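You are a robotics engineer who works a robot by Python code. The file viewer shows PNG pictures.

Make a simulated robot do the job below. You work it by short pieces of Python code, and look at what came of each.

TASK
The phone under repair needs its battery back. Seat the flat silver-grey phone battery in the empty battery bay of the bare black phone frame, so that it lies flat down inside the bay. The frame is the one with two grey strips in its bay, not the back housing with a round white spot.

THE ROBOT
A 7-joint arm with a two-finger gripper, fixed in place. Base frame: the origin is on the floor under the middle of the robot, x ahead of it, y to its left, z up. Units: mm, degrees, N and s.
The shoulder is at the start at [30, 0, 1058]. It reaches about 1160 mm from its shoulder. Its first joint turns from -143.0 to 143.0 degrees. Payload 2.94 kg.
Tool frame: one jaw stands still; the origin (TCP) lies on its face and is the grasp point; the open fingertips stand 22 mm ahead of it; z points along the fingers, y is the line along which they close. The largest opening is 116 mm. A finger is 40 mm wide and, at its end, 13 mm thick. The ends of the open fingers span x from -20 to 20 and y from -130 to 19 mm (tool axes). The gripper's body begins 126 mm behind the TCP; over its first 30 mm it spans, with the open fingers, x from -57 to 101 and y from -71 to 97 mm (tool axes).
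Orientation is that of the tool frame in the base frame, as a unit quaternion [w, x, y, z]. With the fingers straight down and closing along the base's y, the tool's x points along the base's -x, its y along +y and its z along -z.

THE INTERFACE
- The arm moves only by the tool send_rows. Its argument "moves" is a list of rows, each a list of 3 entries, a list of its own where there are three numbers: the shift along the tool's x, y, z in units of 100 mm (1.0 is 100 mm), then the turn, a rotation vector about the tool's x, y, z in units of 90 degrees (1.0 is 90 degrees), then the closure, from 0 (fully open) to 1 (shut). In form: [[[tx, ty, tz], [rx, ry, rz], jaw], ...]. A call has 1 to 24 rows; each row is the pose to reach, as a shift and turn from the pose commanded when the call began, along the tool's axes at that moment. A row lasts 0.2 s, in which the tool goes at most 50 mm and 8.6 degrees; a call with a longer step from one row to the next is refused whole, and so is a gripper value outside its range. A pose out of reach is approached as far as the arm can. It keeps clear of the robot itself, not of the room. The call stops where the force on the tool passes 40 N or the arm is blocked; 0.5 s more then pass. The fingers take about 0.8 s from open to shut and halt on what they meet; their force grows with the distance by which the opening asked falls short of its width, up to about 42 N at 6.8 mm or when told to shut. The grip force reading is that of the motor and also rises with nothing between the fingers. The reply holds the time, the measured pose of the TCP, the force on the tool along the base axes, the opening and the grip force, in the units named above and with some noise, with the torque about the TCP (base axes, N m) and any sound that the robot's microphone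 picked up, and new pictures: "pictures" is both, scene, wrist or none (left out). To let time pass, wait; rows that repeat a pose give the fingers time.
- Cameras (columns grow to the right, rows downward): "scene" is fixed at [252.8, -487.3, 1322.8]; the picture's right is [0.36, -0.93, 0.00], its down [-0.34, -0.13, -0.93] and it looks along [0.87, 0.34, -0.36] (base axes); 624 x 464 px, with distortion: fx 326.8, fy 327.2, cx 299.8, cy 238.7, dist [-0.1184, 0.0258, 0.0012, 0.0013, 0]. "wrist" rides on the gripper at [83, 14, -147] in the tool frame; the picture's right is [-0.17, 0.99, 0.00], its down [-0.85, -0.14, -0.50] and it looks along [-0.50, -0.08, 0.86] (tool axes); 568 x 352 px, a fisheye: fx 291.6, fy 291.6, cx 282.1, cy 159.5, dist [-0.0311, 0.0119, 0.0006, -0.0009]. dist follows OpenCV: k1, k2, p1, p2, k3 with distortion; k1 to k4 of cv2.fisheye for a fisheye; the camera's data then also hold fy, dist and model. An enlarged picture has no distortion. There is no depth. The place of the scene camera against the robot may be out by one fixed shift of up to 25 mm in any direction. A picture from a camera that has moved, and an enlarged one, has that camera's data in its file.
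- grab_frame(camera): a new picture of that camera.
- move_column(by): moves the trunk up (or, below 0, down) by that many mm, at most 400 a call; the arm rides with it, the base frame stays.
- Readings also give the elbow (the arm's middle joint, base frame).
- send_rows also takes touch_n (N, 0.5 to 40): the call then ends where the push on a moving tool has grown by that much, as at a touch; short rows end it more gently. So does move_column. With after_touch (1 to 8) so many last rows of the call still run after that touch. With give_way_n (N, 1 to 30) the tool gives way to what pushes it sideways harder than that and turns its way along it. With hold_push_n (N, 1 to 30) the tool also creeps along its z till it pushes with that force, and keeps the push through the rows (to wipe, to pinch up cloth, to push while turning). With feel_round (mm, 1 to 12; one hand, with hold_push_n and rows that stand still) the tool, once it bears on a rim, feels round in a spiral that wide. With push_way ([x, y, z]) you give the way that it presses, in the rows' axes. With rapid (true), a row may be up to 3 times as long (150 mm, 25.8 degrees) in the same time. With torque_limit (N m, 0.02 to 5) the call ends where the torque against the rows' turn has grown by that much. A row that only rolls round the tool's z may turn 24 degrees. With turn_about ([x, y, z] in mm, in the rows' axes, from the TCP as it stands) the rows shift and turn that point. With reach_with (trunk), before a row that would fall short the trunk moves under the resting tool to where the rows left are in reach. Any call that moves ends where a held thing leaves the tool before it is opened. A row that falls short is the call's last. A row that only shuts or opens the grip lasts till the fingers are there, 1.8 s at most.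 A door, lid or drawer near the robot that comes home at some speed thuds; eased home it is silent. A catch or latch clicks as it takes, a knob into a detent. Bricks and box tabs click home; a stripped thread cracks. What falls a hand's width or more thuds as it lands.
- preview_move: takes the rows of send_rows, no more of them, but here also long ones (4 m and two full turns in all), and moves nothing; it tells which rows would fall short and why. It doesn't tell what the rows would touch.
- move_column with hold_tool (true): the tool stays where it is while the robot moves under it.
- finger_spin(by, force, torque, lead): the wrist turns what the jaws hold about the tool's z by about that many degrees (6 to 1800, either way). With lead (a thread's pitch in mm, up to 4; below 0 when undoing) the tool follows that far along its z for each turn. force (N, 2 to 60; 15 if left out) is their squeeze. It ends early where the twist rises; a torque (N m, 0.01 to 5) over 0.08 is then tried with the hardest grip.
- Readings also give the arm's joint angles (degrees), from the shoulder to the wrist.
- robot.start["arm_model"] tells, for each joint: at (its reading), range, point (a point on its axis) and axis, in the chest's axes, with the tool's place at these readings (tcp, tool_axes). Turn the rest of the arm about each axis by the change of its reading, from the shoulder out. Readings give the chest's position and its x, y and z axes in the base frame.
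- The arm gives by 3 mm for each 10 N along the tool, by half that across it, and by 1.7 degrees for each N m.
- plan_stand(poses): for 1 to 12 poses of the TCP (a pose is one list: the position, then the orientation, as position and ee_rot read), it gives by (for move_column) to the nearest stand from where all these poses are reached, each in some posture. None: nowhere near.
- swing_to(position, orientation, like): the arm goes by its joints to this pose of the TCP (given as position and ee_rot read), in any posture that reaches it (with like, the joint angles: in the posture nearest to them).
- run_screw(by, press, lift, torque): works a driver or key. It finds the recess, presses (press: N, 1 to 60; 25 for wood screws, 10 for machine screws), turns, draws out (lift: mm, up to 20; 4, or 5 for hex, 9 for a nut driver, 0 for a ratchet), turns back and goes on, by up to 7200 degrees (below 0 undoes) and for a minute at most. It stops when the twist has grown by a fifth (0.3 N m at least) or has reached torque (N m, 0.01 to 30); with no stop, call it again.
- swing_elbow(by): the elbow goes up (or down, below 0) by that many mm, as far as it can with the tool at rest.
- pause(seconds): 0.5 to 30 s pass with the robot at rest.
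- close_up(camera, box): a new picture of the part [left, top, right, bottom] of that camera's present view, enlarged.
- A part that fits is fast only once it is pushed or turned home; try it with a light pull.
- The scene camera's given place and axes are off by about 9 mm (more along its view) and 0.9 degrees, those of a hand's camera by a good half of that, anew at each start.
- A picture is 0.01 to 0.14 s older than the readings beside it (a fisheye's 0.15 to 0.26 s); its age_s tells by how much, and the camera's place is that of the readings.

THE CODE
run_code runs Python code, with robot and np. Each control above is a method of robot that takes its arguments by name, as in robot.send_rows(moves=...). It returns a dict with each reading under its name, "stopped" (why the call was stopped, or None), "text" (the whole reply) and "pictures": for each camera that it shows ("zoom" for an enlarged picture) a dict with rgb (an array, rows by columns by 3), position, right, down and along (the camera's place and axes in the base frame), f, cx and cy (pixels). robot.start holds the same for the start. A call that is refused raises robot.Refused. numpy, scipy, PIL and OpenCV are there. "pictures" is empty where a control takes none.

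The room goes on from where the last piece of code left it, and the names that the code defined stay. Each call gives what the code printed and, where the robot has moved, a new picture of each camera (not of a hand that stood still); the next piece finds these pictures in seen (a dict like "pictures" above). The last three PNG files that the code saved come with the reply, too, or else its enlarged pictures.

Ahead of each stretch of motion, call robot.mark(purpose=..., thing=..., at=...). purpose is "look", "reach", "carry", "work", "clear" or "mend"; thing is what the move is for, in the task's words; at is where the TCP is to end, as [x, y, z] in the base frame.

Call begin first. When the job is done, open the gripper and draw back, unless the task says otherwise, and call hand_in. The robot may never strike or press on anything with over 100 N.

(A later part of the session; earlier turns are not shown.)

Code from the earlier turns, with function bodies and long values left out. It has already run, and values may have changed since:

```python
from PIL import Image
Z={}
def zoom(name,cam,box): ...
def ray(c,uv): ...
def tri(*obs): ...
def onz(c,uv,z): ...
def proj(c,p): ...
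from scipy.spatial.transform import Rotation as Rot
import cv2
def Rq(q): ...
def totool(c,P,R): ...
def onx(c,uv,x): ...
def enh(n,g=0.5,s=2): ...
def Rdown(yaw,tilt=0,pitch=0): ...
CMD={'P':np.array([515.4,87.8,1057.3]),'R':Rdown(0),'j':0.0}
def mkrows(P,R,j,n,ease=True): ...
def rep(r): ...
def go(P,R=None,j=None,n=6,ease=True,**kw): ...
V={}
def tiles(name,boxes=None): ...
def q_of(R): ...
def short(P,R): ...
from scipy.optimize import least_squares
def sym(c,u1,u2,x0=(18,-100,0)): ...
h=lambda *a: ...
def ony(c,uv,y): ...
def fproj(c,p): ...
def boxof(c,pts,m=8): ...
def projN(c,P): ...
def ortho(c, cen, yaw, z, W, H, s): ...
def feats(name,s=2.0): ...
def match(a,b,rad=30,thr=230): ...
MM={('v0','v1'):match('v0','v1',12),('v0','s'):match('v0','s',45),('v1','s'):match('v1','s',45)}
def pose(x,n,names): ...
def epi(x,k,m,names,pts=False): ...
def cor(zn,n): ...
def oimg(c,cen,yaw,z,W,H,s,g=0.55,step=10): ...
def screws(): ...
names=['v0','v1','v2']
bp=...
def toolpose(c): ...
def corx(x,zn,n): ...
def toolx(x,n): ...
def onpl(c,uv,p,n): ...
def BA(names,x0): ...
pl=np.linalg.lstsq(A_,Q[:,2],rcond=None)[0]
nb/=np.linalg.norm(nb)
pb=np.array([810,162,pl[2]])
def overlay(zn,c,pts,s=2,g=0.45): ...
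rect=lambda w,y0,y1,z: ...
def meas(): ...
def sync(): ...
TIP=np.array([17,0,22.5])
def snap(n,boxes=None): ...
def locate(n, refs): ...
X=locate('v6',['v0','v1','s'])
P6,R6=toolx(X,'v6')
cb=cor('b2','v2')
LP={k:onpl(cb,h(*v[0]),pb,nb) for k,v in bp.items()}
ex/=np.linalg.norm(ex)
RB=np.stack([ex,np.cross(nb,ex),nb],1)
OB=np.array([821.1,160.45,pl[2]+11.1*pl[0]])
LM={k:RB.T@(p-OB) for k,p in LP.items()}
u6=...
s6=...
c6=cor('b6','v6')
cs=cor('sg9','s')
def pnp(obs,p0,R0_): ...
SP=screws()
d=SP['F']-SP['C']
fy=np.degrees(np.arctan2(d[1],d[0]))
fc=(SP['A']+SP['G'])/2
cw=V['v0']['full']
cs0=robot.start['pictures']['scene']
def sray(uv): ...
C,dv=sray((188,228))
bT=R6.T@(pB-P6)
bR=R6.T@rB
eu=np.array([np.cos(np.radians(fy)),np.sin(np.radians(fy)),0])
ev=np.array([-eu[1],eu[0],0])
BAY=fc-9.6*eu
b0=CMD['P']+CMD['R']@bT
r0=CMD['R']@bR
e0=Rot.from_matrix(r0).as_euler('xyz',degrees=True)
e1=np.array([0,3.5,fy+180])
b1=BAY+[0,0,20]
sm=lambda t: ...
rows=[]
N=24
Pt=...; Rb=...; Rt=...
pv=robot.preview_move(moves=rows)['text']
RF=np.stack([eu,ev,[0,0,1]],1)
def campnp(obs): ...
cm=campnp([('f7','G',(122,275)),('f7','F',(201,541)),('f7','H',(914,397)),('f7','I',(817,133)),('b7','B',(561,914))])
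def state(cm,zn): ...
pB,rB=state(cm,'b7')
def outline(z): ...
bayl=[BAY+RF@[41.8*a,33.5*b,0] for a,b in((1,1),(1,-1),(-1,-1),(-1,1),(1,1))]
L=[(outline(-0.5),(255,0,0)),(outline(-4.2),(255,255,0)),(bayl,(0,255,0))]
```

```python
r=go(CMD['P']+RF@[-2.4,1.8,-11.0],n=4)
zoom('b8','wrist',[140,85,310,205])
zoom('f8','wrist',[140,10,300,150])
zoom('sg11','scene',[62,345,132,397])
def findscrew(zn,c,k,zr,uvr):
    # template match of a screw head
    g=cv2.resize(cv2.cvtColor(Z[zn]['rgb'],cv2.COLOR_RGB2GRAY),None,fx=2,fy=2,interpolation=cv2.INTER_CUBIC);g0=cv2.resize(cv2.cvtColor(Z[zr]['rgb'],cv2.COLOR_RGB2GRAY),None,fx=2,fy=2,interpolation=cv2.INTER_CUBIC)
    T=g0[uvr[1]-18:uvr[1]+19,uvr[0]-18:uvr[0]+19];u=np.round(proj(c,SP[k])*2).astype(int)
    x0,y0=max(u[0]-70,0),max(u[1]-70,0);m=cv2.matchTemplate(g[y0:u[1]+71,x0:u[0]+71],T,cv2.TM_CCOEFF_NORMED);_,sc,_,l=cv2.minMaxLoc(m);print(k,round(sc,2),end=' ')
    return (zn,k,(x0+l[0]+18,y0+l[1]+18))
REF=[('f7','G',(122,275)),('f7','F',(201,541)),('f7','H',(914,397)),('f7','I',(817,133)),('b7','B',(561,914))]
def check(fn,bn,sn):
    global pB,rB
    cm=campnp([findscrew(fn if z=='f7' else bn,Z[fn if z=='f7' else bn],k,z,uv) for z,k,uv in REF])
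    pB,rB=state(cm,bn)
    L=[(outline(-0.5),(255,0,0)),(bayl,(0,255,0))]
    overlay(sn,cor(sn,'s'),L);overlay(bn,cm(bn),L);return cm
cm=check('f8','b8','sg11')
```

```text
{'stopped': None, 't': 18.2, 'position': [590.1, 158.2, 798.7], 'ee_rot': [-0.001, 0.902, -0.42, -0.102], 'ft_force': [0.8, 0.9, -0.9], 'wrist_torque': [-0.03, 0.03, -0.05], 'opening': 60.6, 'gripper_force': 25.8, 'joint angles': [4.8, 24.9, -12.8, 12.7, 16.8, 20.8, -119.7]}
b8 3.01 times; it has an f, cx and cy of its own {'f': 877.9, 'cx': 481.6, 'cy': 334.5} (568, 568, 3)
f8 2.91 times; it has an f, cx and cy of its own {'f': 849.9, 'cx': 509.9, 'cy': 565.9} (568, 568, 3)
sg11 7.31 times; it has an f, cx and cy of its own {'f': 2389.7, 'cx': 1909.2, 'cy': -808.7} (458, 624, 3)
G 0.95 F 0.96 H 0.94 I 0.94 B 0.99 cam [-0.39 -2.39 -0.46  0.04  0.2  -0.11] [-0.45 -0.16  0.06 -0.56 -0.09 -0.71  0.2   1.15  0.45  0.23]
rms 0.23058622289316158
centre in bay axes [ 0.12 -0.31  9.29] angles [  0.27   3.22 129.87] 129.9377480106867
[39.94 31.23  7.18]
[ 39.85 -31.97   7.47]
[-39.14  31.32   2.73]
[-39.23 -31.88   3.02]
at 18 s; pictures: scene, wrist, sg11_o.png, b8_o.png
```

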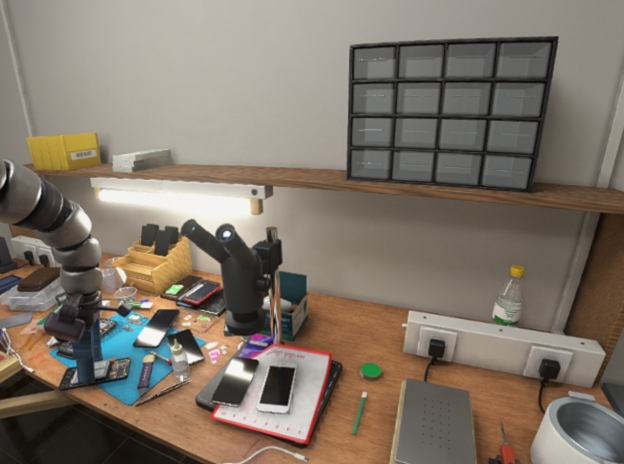

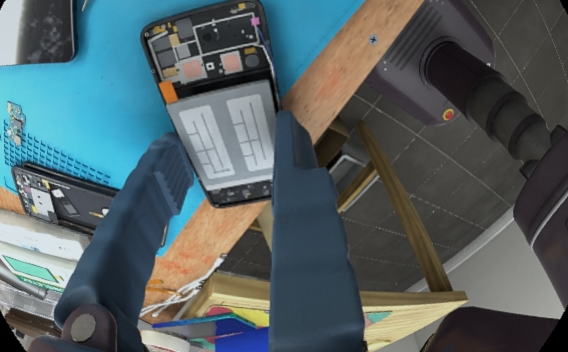

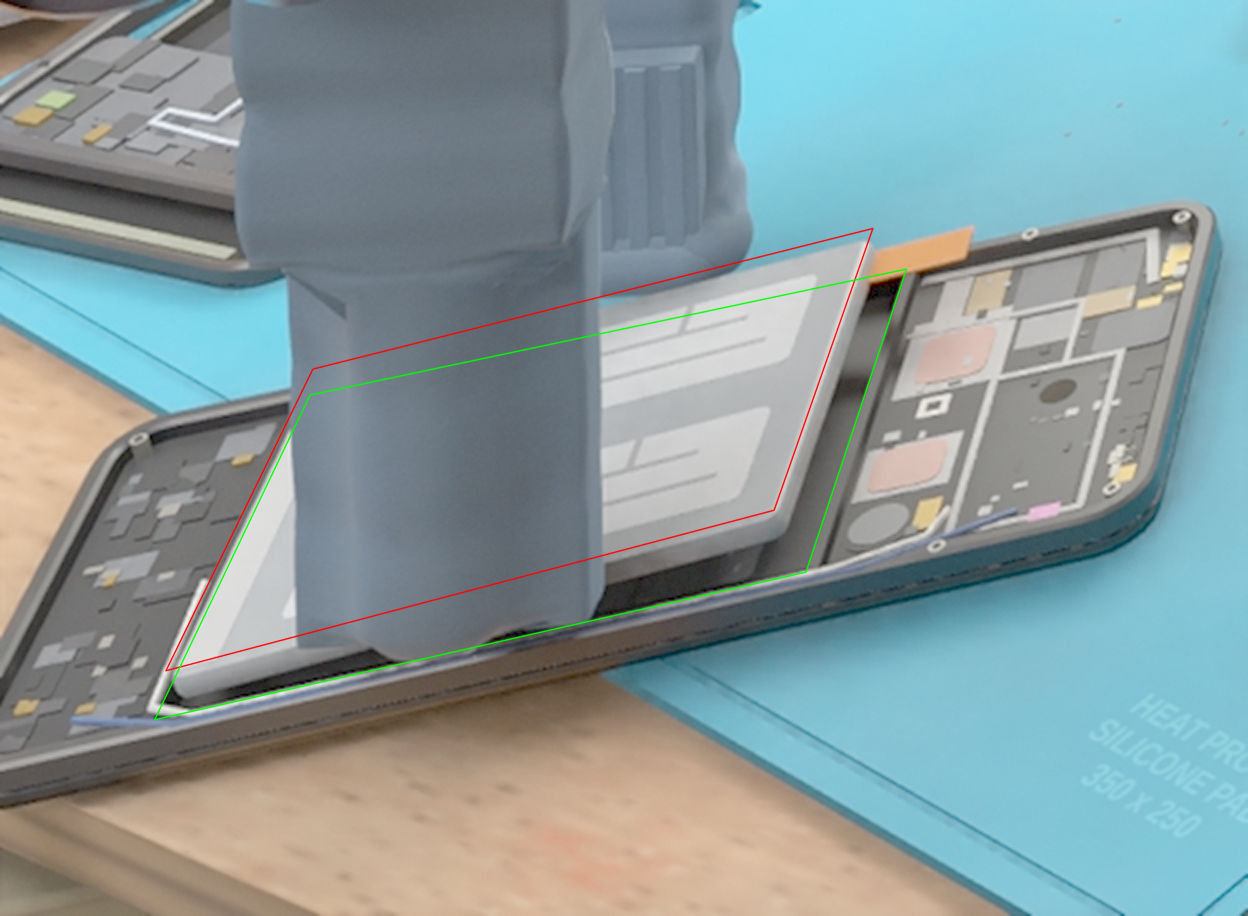

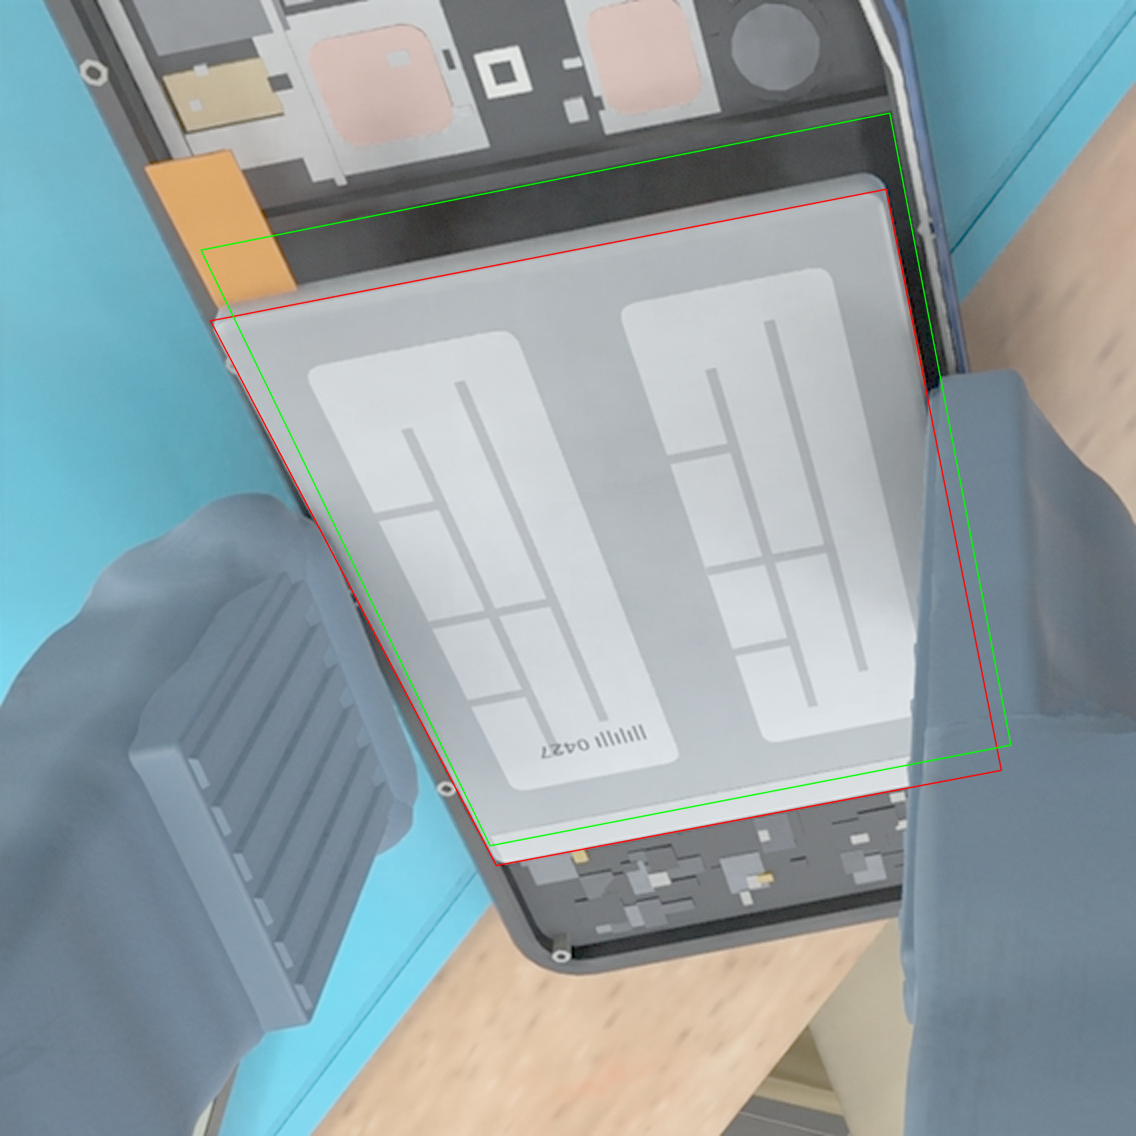

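```python
Pn=CMD['P']+RF@[0.2,0,-4.3]
rows=mkrows(Pn,CMD['R'],0.515,5);rows+=[rows[-1]]
r=robot.send_rows(moves=rows,touch_n=2.0);CMD.update(P=Pn);rep(r);print(r['text'])
zoom('b9','wrist',[140,85,310,205])
zoom('f9','wrist',[140,10,300,150])
zoom('sg12','scene',[62,345,132,397])
cm=check('f9','b9','sg12')
```

```text
{'stopped': None, 't': 19.5, 'position': [589.3, 157.8, 796.1], 'ee_rot': [-0.003, 0.902, -0.42, -0.103], 'ft_force': [-0.8, -1.3, -0.1], 'wrist_torque': [0.02, -0.02, -0.02], 'opening': 60.6, 'gripper_force': 26.1, 'joint angles': [4.9, 25.0, -12.9, 12.8, 16.8, 20.6, -119.7]}
t: 19.5
position: [589.3, 157.8, 796.1]
ee_rot: [-0.003, 0.902, -0.42, -0.103]
ft_force: [-0.8, -1.3, -0.1]
wrist_torque: [0.02, -0.02, -0.02]
opening: 60.6
gripper_force: 26.1
joint angles: [4.9, 25.0, -12.9, 12.8, 16.8, 20.6, -119.7]
elbow: [487.8, 82.7, 1255.8]
joints allow a turn about the tool's z of: [300.0, -70.0]
trunk travel left (down, up): [-236.0, 254.0]
chest position: [2.5, 0.2, 1141.8]
chest axes: [[1.0, 0.0, -0.0024], [0.0, 1.0, -0.0005], [0.0024, 0.0005, 1.0]]
b9 3.01 times; it has an f, cx and cy of its own {'f': 877.9, 'cx': 481.6, 'cy': 334.5} (568, 568, 3)
f9 2.91 times; it has an f, cx and cy of its own {'f': 849.9, 'cx': 509.9, 'cy': 565.9} (568, 568, 3)
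sg12 7.31 times; it has an f, cx and cy of its own {'f': 2389.7, 'cx': 1909.2, 'cy': -808.7} (458, 624, 3)
G 0.9 F 0.94 H 0.9 I 0.9 B 0.98 cam [-0.38 -1.89 -0.78  0.13  0.28 -0.07] [-0.47 -0.1   0.24 -0.51  0.09 -0.62  0.01  0.97  0.28  0.23]
rms 0.23056096882634153
centre in bay axes [-0.34 -1.04  4.54] angles [  0.19   3.22 129.83] 129.9377480106867
[39.5  30.47  2.47]
[ 39.37 -32.73   2.68]
[-39.57  30.61  -1.98]
[-39.7  -32.59  -1.77]
at 20 s; pictures: scene, wrist, sg12_o.png, b9_o.png
```

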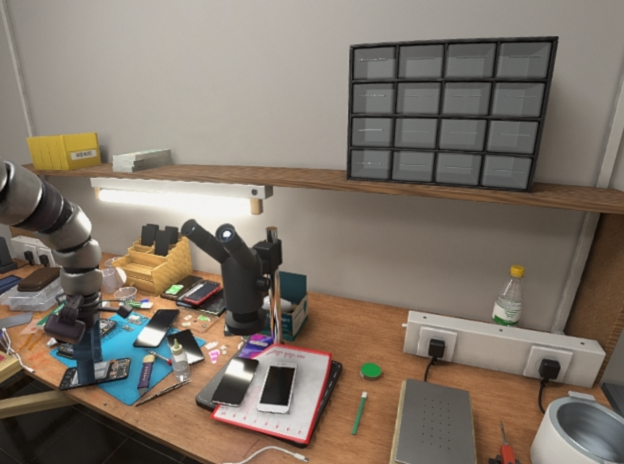

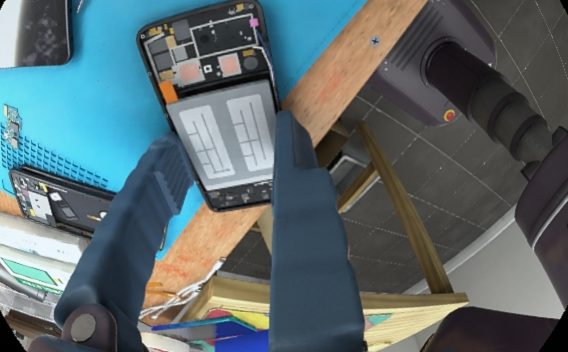

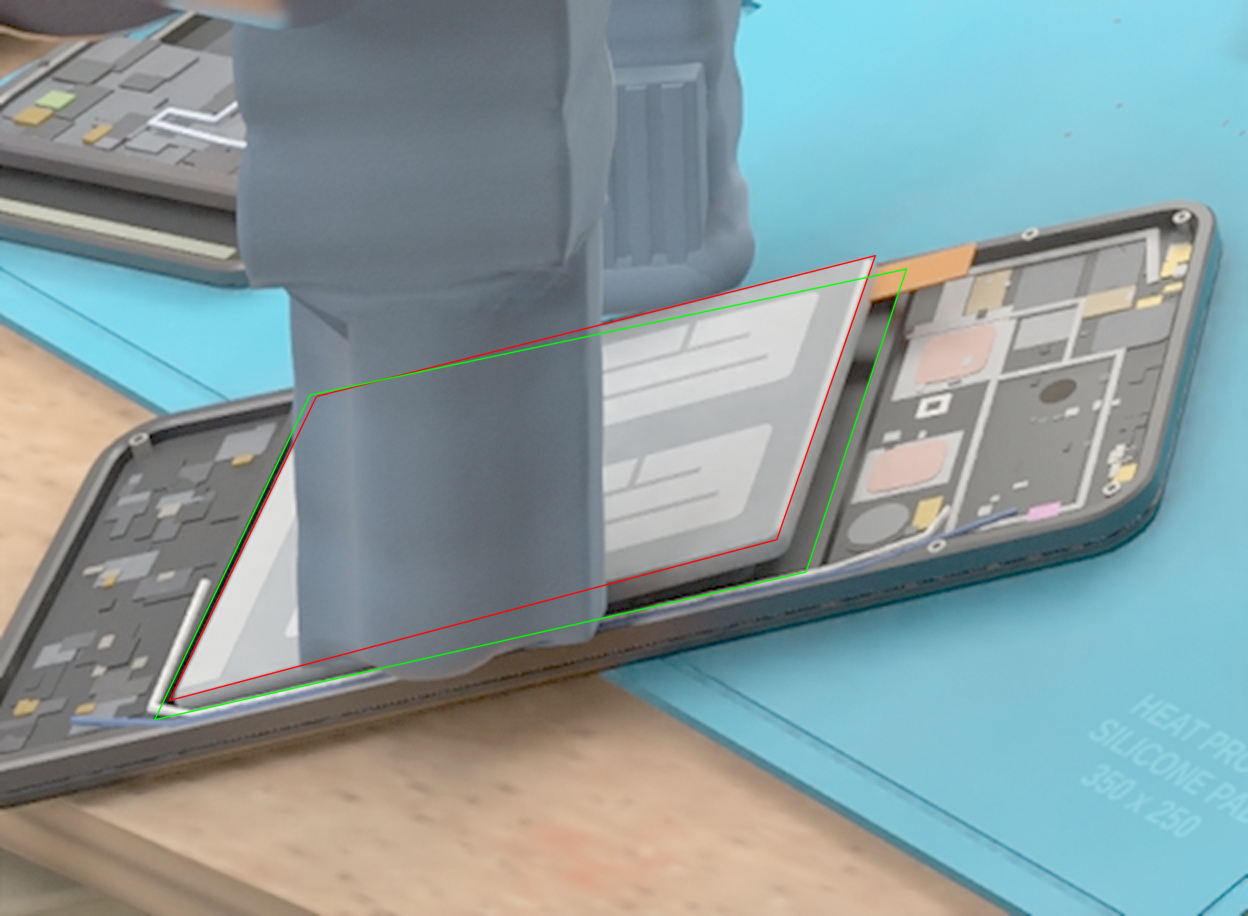

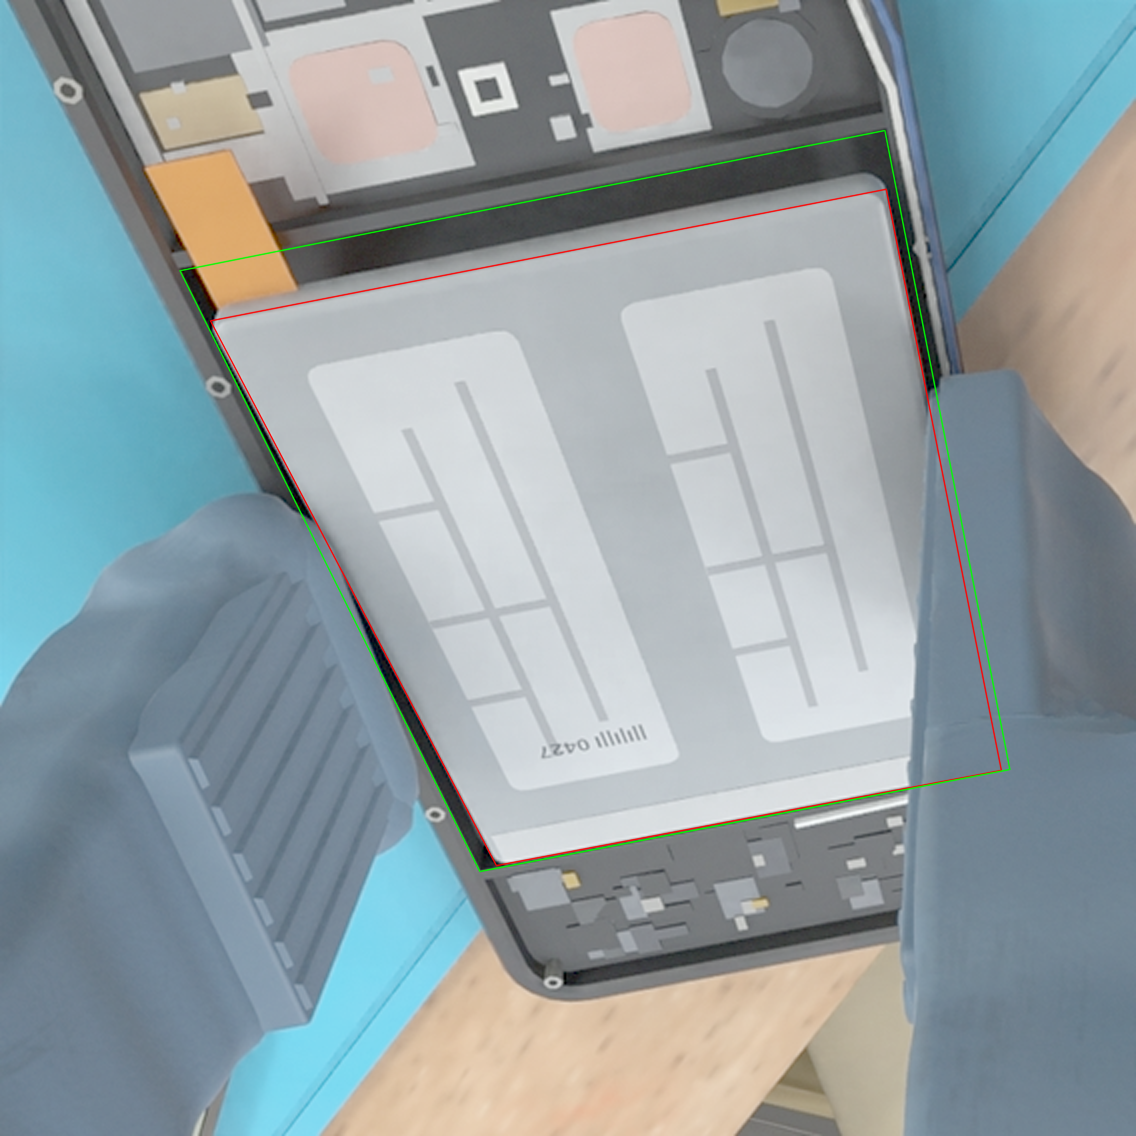

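```python
Pn=CMD['P']+RF@[0.2,1.1,-0.9]
rows=mkrows(Pn,CMD['R'],0.515,2,False);rows+=[rows[-1]]
r=robot.send_rows(moves=rows,touch_n=2.5);CMD.update(P=Pn);rep(r)
zoom('b10','wrist',[140,85,310,205])
zoom('f10','wrist',[130,10,290,150])
zoom('sg13','scene',[62,345,132,397])
cm=check('f10','b10','sg13')
```

```text
{'stopped': None, 't': 20.3, 'position': [590.5, 160.1, 795.3], 'ee_rot': [-0.003, 0.902, -0.419, -0.102], 'ft_force': [-0.1, 0.1, 0.8], 'wrist_torque': [0.06, -0.09, 0.03], 'opening': 60.6, 'gripper_force': 25.8, 'joint angles': [4.9, 25.0, -12.9, 12.7, 16.8, 20.6, -119.7]}
b10 3.01 times; it has an f, cx and cy of its own {'f': 877.9, 'cx': 481.6, 'cy': 334.5} (568, 568, 3)
f10 2.85 times; it has an f, cx and cy of its own {'f': 831.8, 'cx': 542.8, 'cy': 564.4} (568, 568, 3)
sg13 7.31 times; it has an f, cx and cy of its own {'f': 2389.7, 'cx': 1909.2, 'cy': -808.7} (458, 624, 3)
G 0.36 F 0.94 H 0.93 I 0.93 B 0.98 cam [-3.54  4.8   8.24 -2.65 -0.69  0.36] [-12.83   2.15  13.06  -5.99  -1.04  -2.53   2.27   4.8   -0.58   1.26]
rms 0.23047285085948827
centre in bay axes [0.89 0.43 8.61] angles [  1.01   5.86 130.39] 129.9377480106867
[40.51 32.27  7.92]
[ 40.9  -30.92   9.03]
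[-38.27  31.64  -0.16]
[-37.88 -31.55   0.94]
at 20 s; pictures: scene, wrist, sg13_o.png, b10_o.png
```

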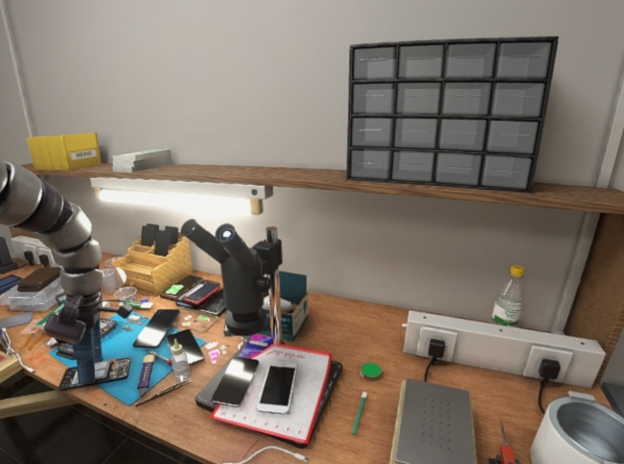

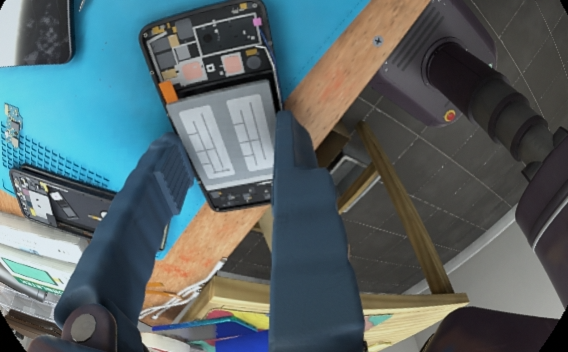

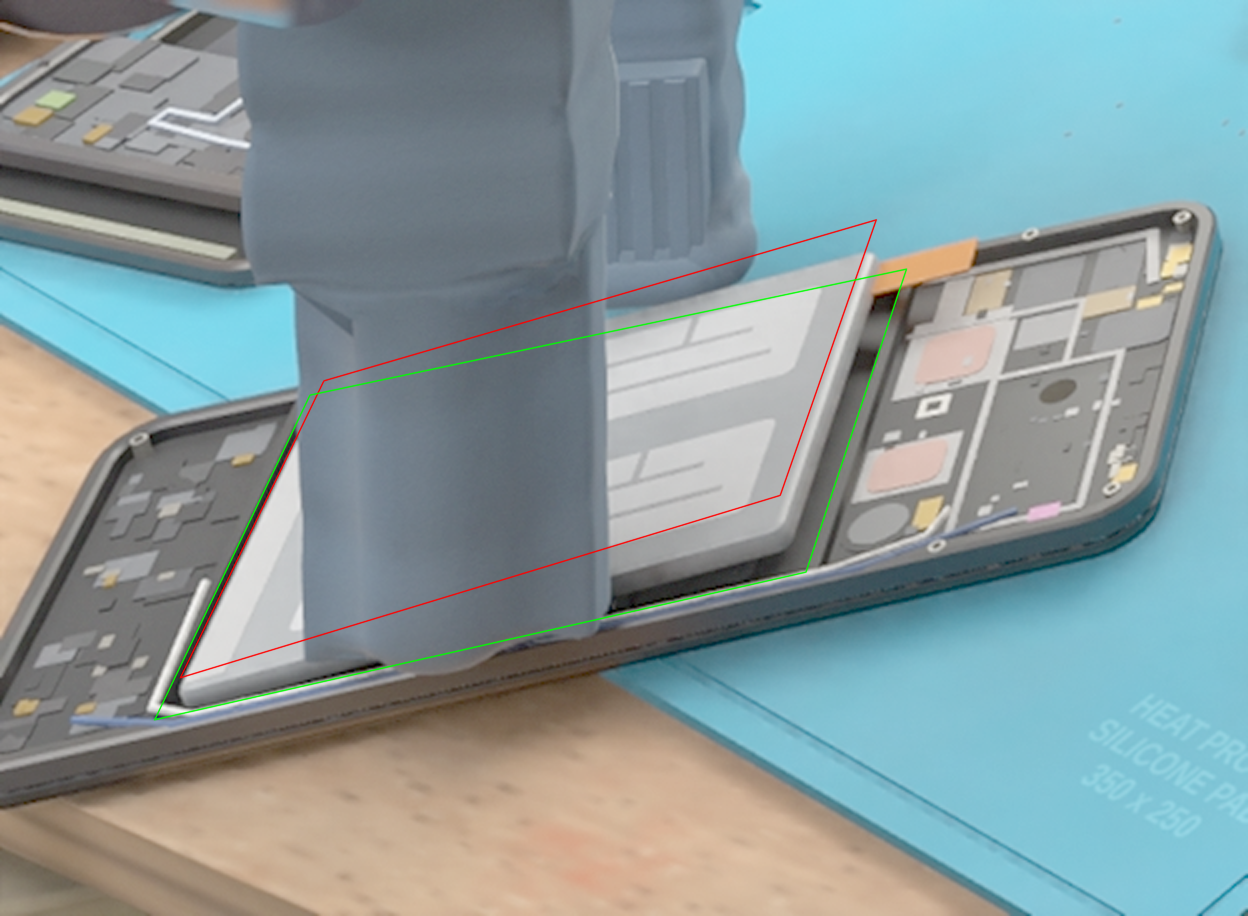

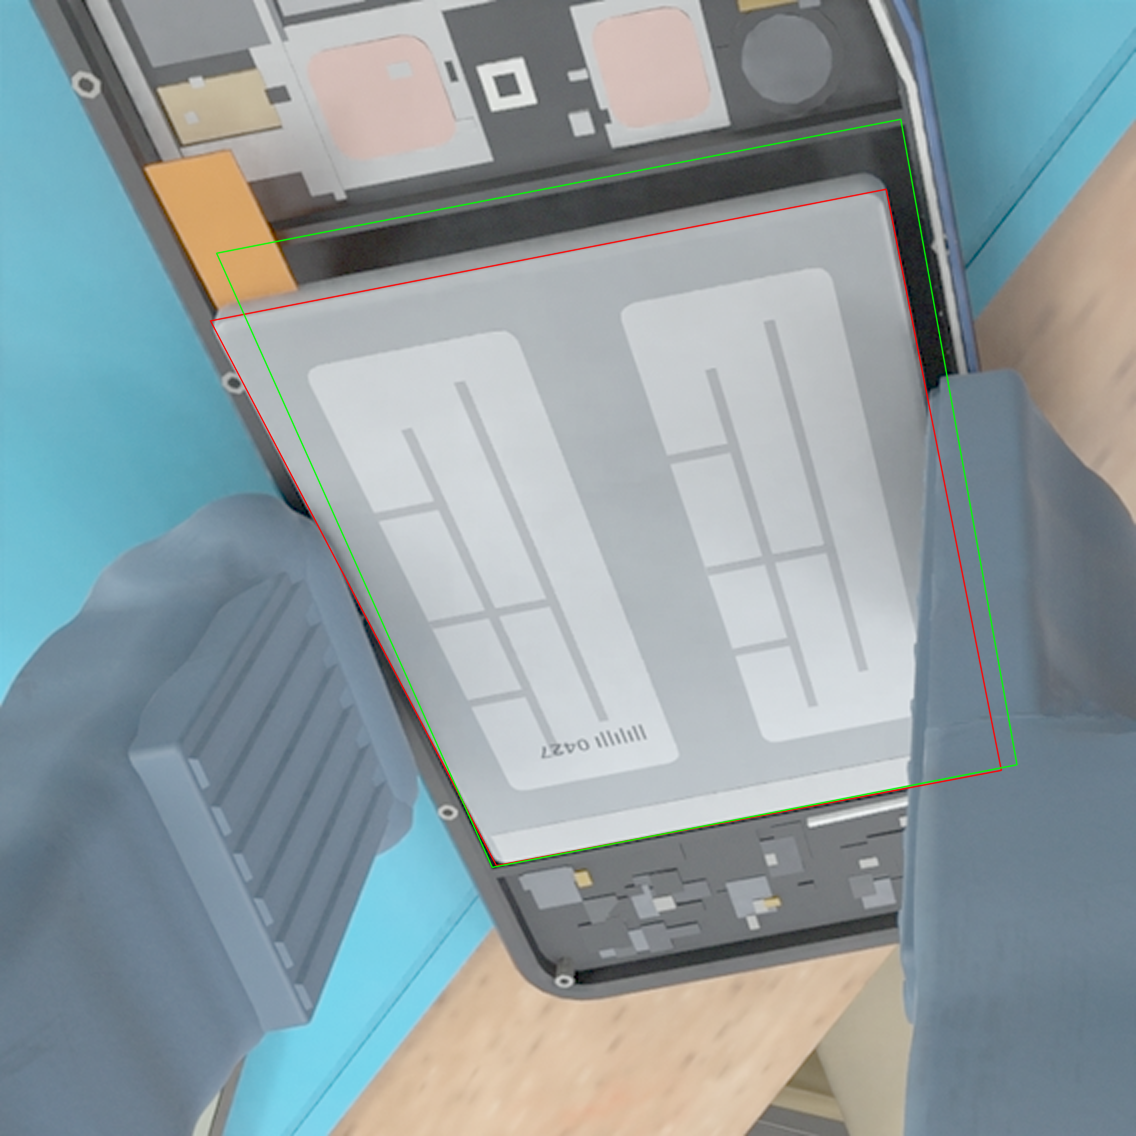

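```python
ob=[findscrew('f10' if z=='f7' else 'b10',Z['f10' if z=='f7' else 'b10'],k,z,uv) for z,k,uv in REF[1:]]+[('b10','E',(233,383)),('b10','C',(448,812))]
cm=campnp(ob);pB,rB=state(cm,'b10')
```

```text
F 0.94 H 0.93 I 0.93 B 0.98 cam [-2.66 -1.55 -1.87  0.06  0.18 -0.04] [-0.75 -0.6   0.03 -0.64  0.11  0.95  0.44  0.27  0.48  0.11 -0.2  -0.16]
rms 0.2304728508640397
centre in bay axes [-0.56  0.68  3.96] angles [ -0.08   3.23 129.9 ] 129.9377480106867
[39.23 32.26  2.04]
[ 39.2  -30.94   1.96]
[-39.85  32.3   -2.42]
[-39.88 -30.9   -2.51]
at 20 s; pictures: none, as the robot has not moved
```

```python
robot.mark(purpose='clear',thing='phone battery',at=[590,160,880])
rows=[[[0,0,0],[0,0,0],0.46],[[0,0,0],[0,0,0],0.40]]
r=robot.send_rows(moves=rows);CMD.update(j=0.40);rep(r);print(r['text'])
zoom('b11','wrist',[140,85,310,205]);enh('b11',0.6)
zoom('sg14','scene',[62,345,132,397]);enh('sg14')
```

```text
{'stopped': None, 't': 21.1, 'position': [591.2, 159.0, 795.5], 'ee_rot': [-0.003, 0.902, -0.419, -0.102], 'ft_force': [0.1, 0.1, 0.7], 'wrist_torque': [0.0, 0.0, 0.01], 'opening': 69.3, 'gripper_force': 0.1, 'joint angles': [4.9, 25.1, -12.9, 12.7, 16.7, 20.6, -119.7]}
t: 21.1
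position: [591.2, 159.0, 795.5]
ee_rot: [-0.003, 0.902, -0.419, -0.102]
ft_force: [0.1, 0.1, 0.7]
mean force: [-0.21, 0.23, 1.09]
wrist_torque: [0.0, 0.0, 0.01]
opening: 69.3
gripper_force: 0.1
joint angles: [4.9, 25.1, -12.9, 12.7, 16.7, 20.6, -119.7]
elbow: [490.5, 85.0, 1258.1]
joints allow a turn about the tool's z of: [300.0, -70.0]
trunk travel left (down, up): [-236.0, 254.0]
chest position: [2.4, 0.2, 1141.8]
chest axes: [[1.0, 0.0, -0.0023], [0.0, 1.0, -0.0005], [0.0023, 0.0005, 1.0]]
b11 3.01 times; it has an f, cx and cy of its own {'f': 877.9, 'cx': 481.6, 'cy': 334.5} (568, 568, 3)
sg14 7.31 times; it has an f, cx and cy of its own {'f': 2389.7, 'cx': 1909.2, 'cy': -808.7} (458, 624, 3)
at 21 s; pictures: scene, wrist, b11_e.png, sg14_e.png
```

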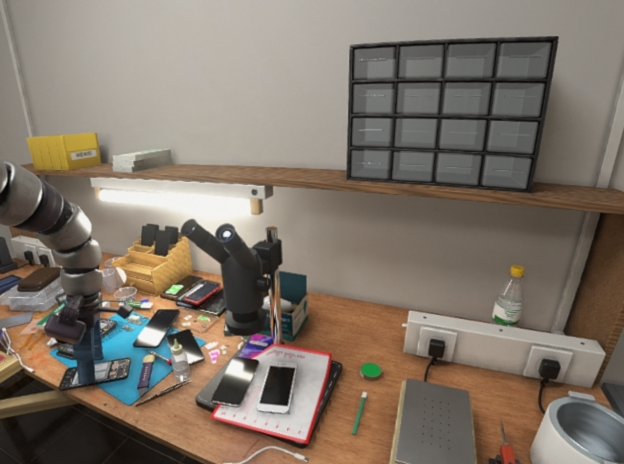

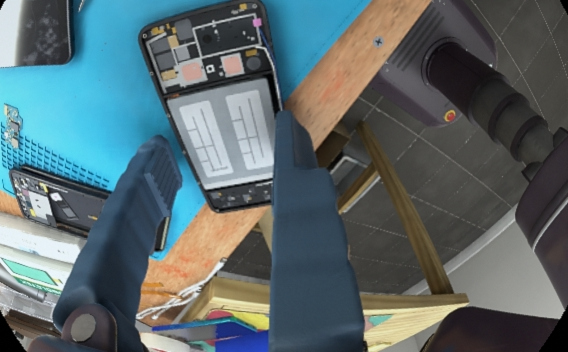

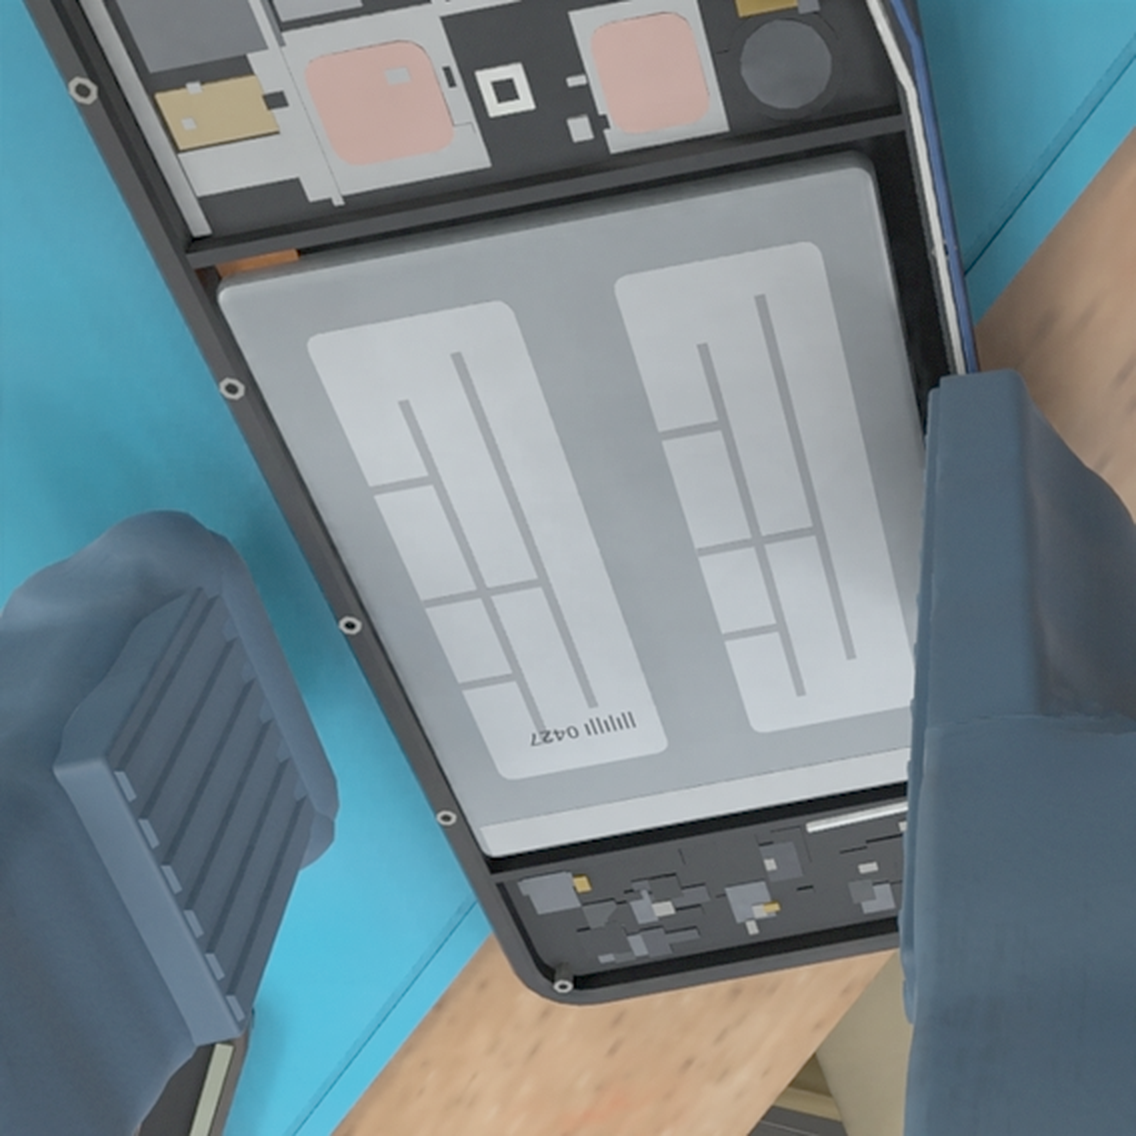

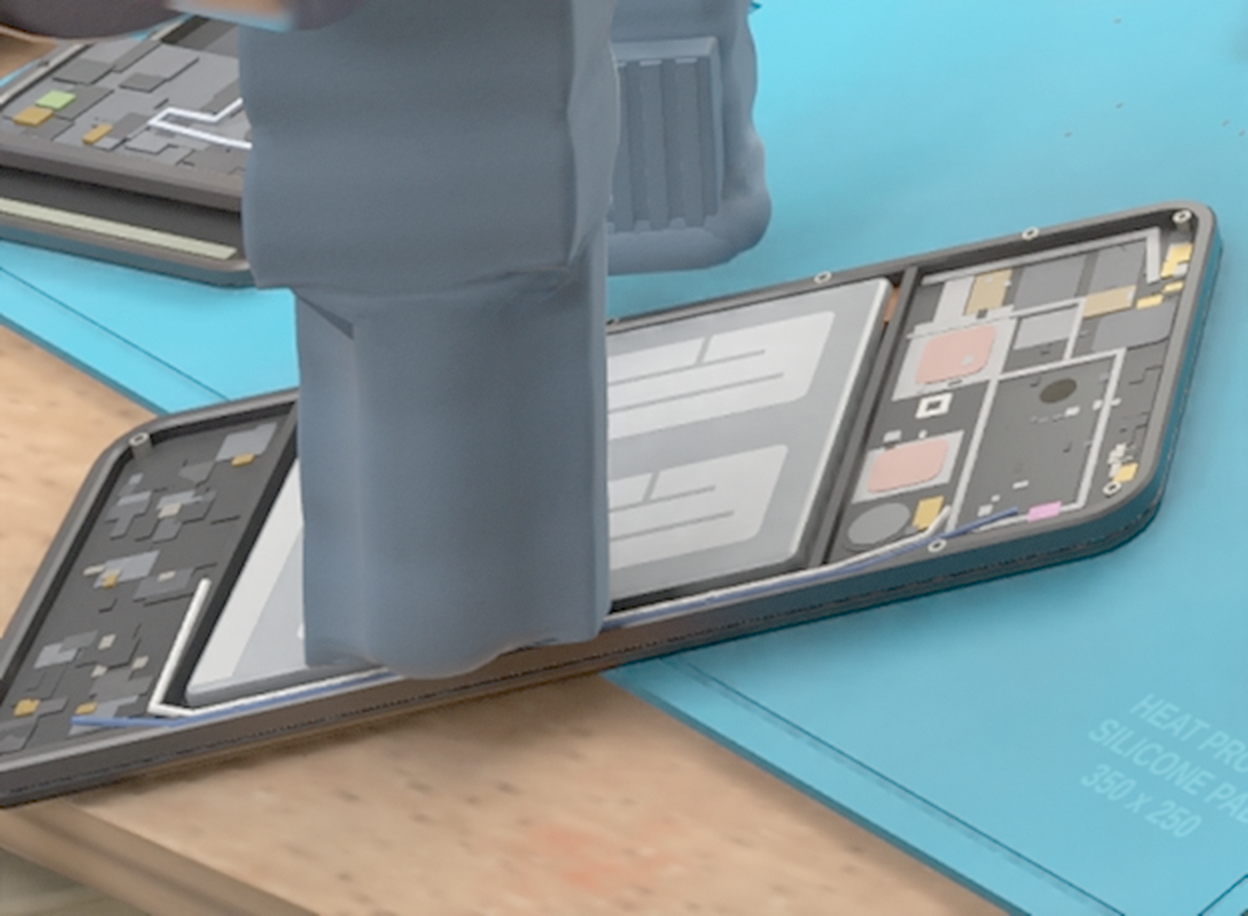

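```python
zoom('f11','wrist',[140,10,300,150])
ob=[findscrew('f11' if z=='f7' else 'b11',Z['f11' if z=='f7' else 'b11'],k,z,uv) for z,k,uv in REF[1:]]+[('b11','E',(232,388)),('b11','D',(350,625)),('b11','C',(447,817))]
cm=campnp(ob)
u6={'L_long_near':(760,296),'L_short_near':(702,344),'L_long_far':(851,659),'L_short_far':(801,696),'L_cross':(759,541),'R_long_near':(457,353),'R_short_near':(404,401),'R_long_far':(592,707),'R_cross':(484,593)}
pB,rB=state(cm,'b11')
for k,uv in {'L_long_near':(737,511),'L_short_near':(718,488),'R_long_near':(782,373),'R_short_near':(764,351)}.items():
    p,e=tri((cm('b11'),h(*u6[k])),(cor('sg14','s'),h(*uv)));print(k,RF.T@(p-BAY),e)
# bay floor from the earlier views
ff=[]
for k in [('v0','v1'),('v0','s'),('v1','s')]:
    p=(epi(X,k,MM[k],names,True)-BAY)@RF;ok=(abs(p[:,0])<33)&(abs(p[:,1])<27);ff+=list(p[ok,2])
print('floor',np.median(ff),len(ff))
```

```text
f11 2.91 times; it has an f, cx and cy of its own {'f': 849.9, 'cx': 509.9, 'cy': 565.9} (568, 568, 3)
F 0.91 H 0.89 I 0.88 B 0.98 cam [-2.44 -1.58 -1.99  0.05  0.19 -0.04] [-0.38 -0.64  0.15 -0.58 -0.01  0.86  0.53  0.17  0.06  0.23  0.03  0.06
 -0.26 -0.15]
rms 0.3116699797330904
centre in bay axes [-0.15  1.61 -0.23] angles [  0.19  -0.12 129.52] 129.9377480106867
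[39.67 32.91 -4.62]
[ 39.21 -30.29  -4.41]
[-39.52  33.49  -4.45]
[-39.98 -29.71  -4.24]
L_long_near [ 28.88 -16.95   0.54] [0.26, 0.26]
L_short_near [ 24.72 -10.16   0.11] [0.22, 0.22]
R_long_near [28.73 13.03  0.62] [0.09, 0.09]
R_short_near [24.58 19.89  0.27] [0.05, 0.05]
floor -4.193859967169715 335
at 21 s; pictures: 214_zoom.png
```

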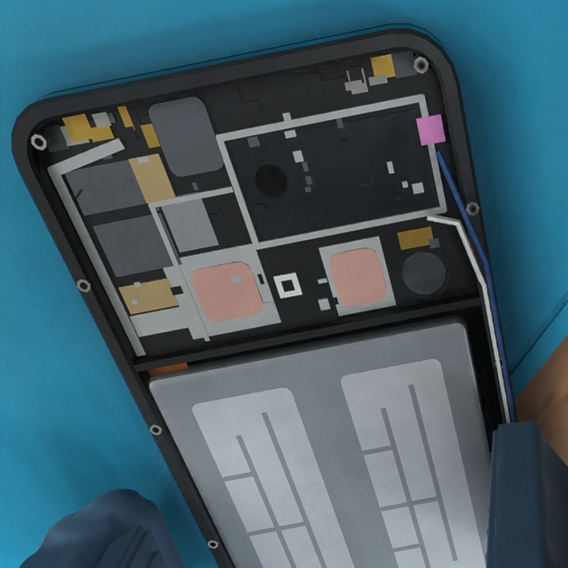

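```python
Pn=CMD['P']+[-10,0,110]
robot.mark(purpose='clear',thing='phone battery',at=[float(v) for v in Pn])
r=go(Pn,j=0.0,n=6)
zoom('sg15','scene',[55,345,135,405]);enh('sg15',0.6)
zoom('sg16','scene',[40,290,220,425]);enh('sg16',0.9)
```

```text
{'stopped': None, 't': 22.9, 'position': [579.2, 158.9, 903.5], 'ee_rot': [-0.002, 0.903, -0.417, -0.099], 'ft_force': [0.6, 0.0, -0.8], 'wrist_torque': [0.07, -0.04, 0.03], 'opening': 116.3, 'gripper_force': 0.1, 'joint angles': [3.6, 20.1, -12.8, 14.5, 21.6, 23.0, -121.9]}
sg15 6.36 times; it has an f, cx and cy of its own {'f': 2079.7, 'cx': 1721.1, 'cy': -704.7} (458, 624, 3)
sg16 2.94 times; it has an f, cx and cy of its own {'f': 961.9, 'cx': 858.8, 'cy': -152.4} (458, 624, 3)
at 23 s; pictures: scene, wrist, sg15_e.png, sg16_e.png
```

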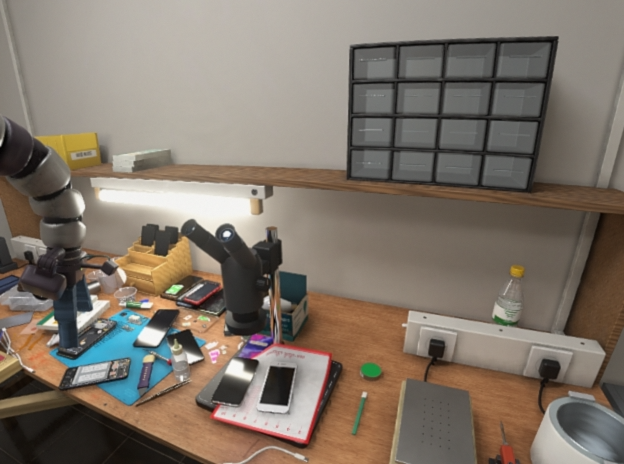

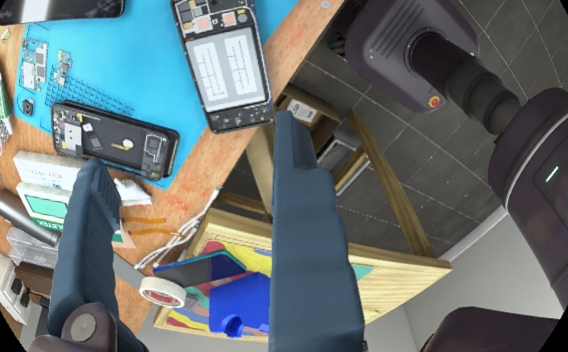

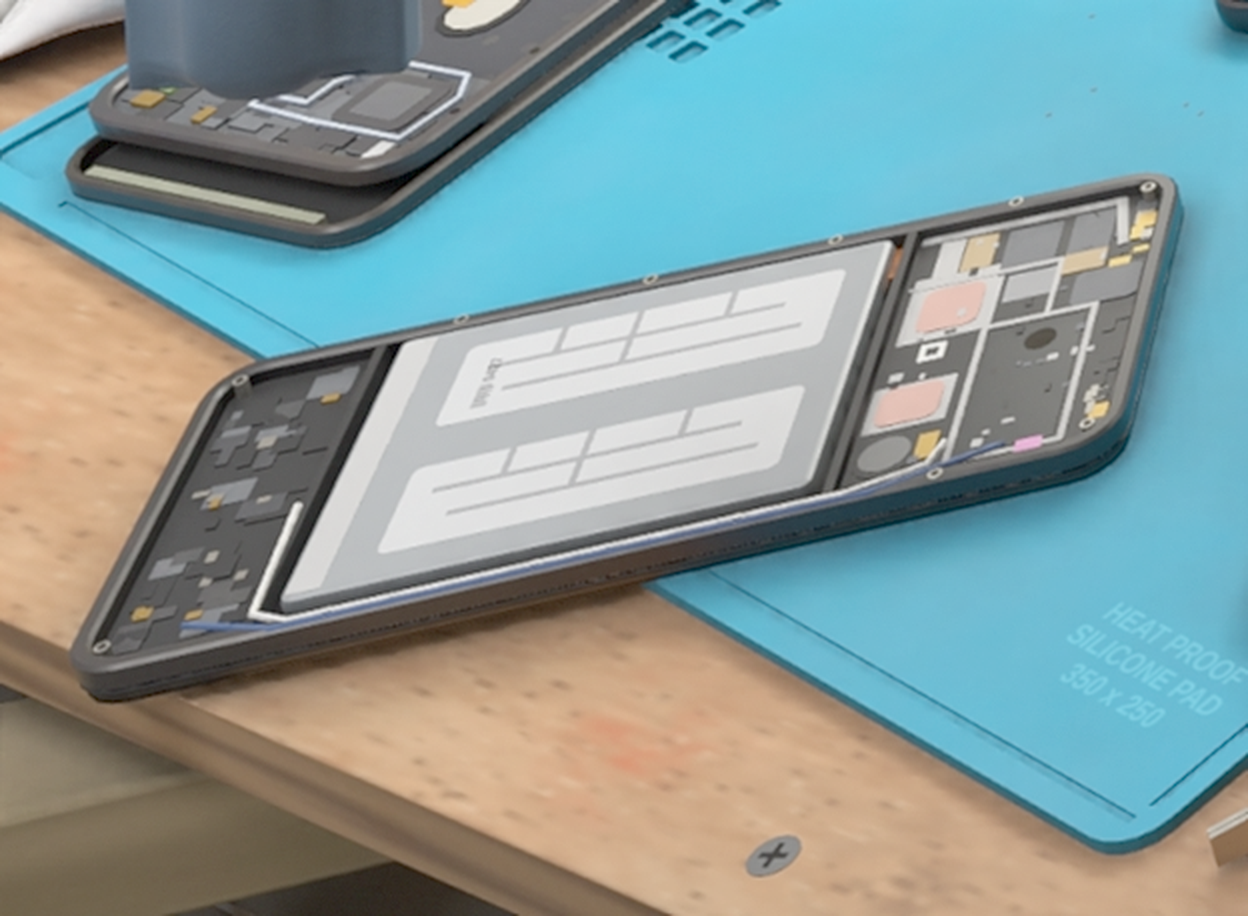

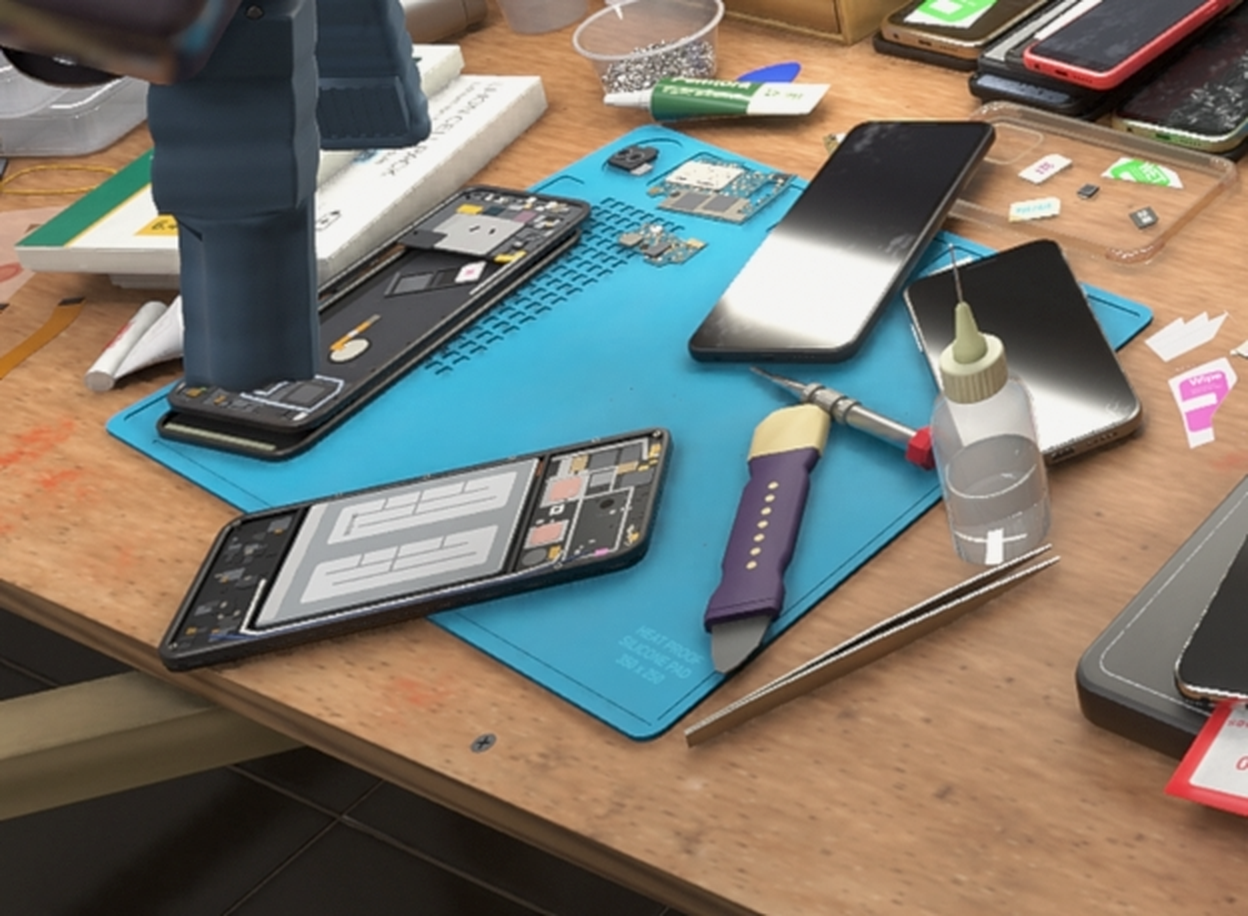

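Request:
hand_in()

```text
Handed in.
```

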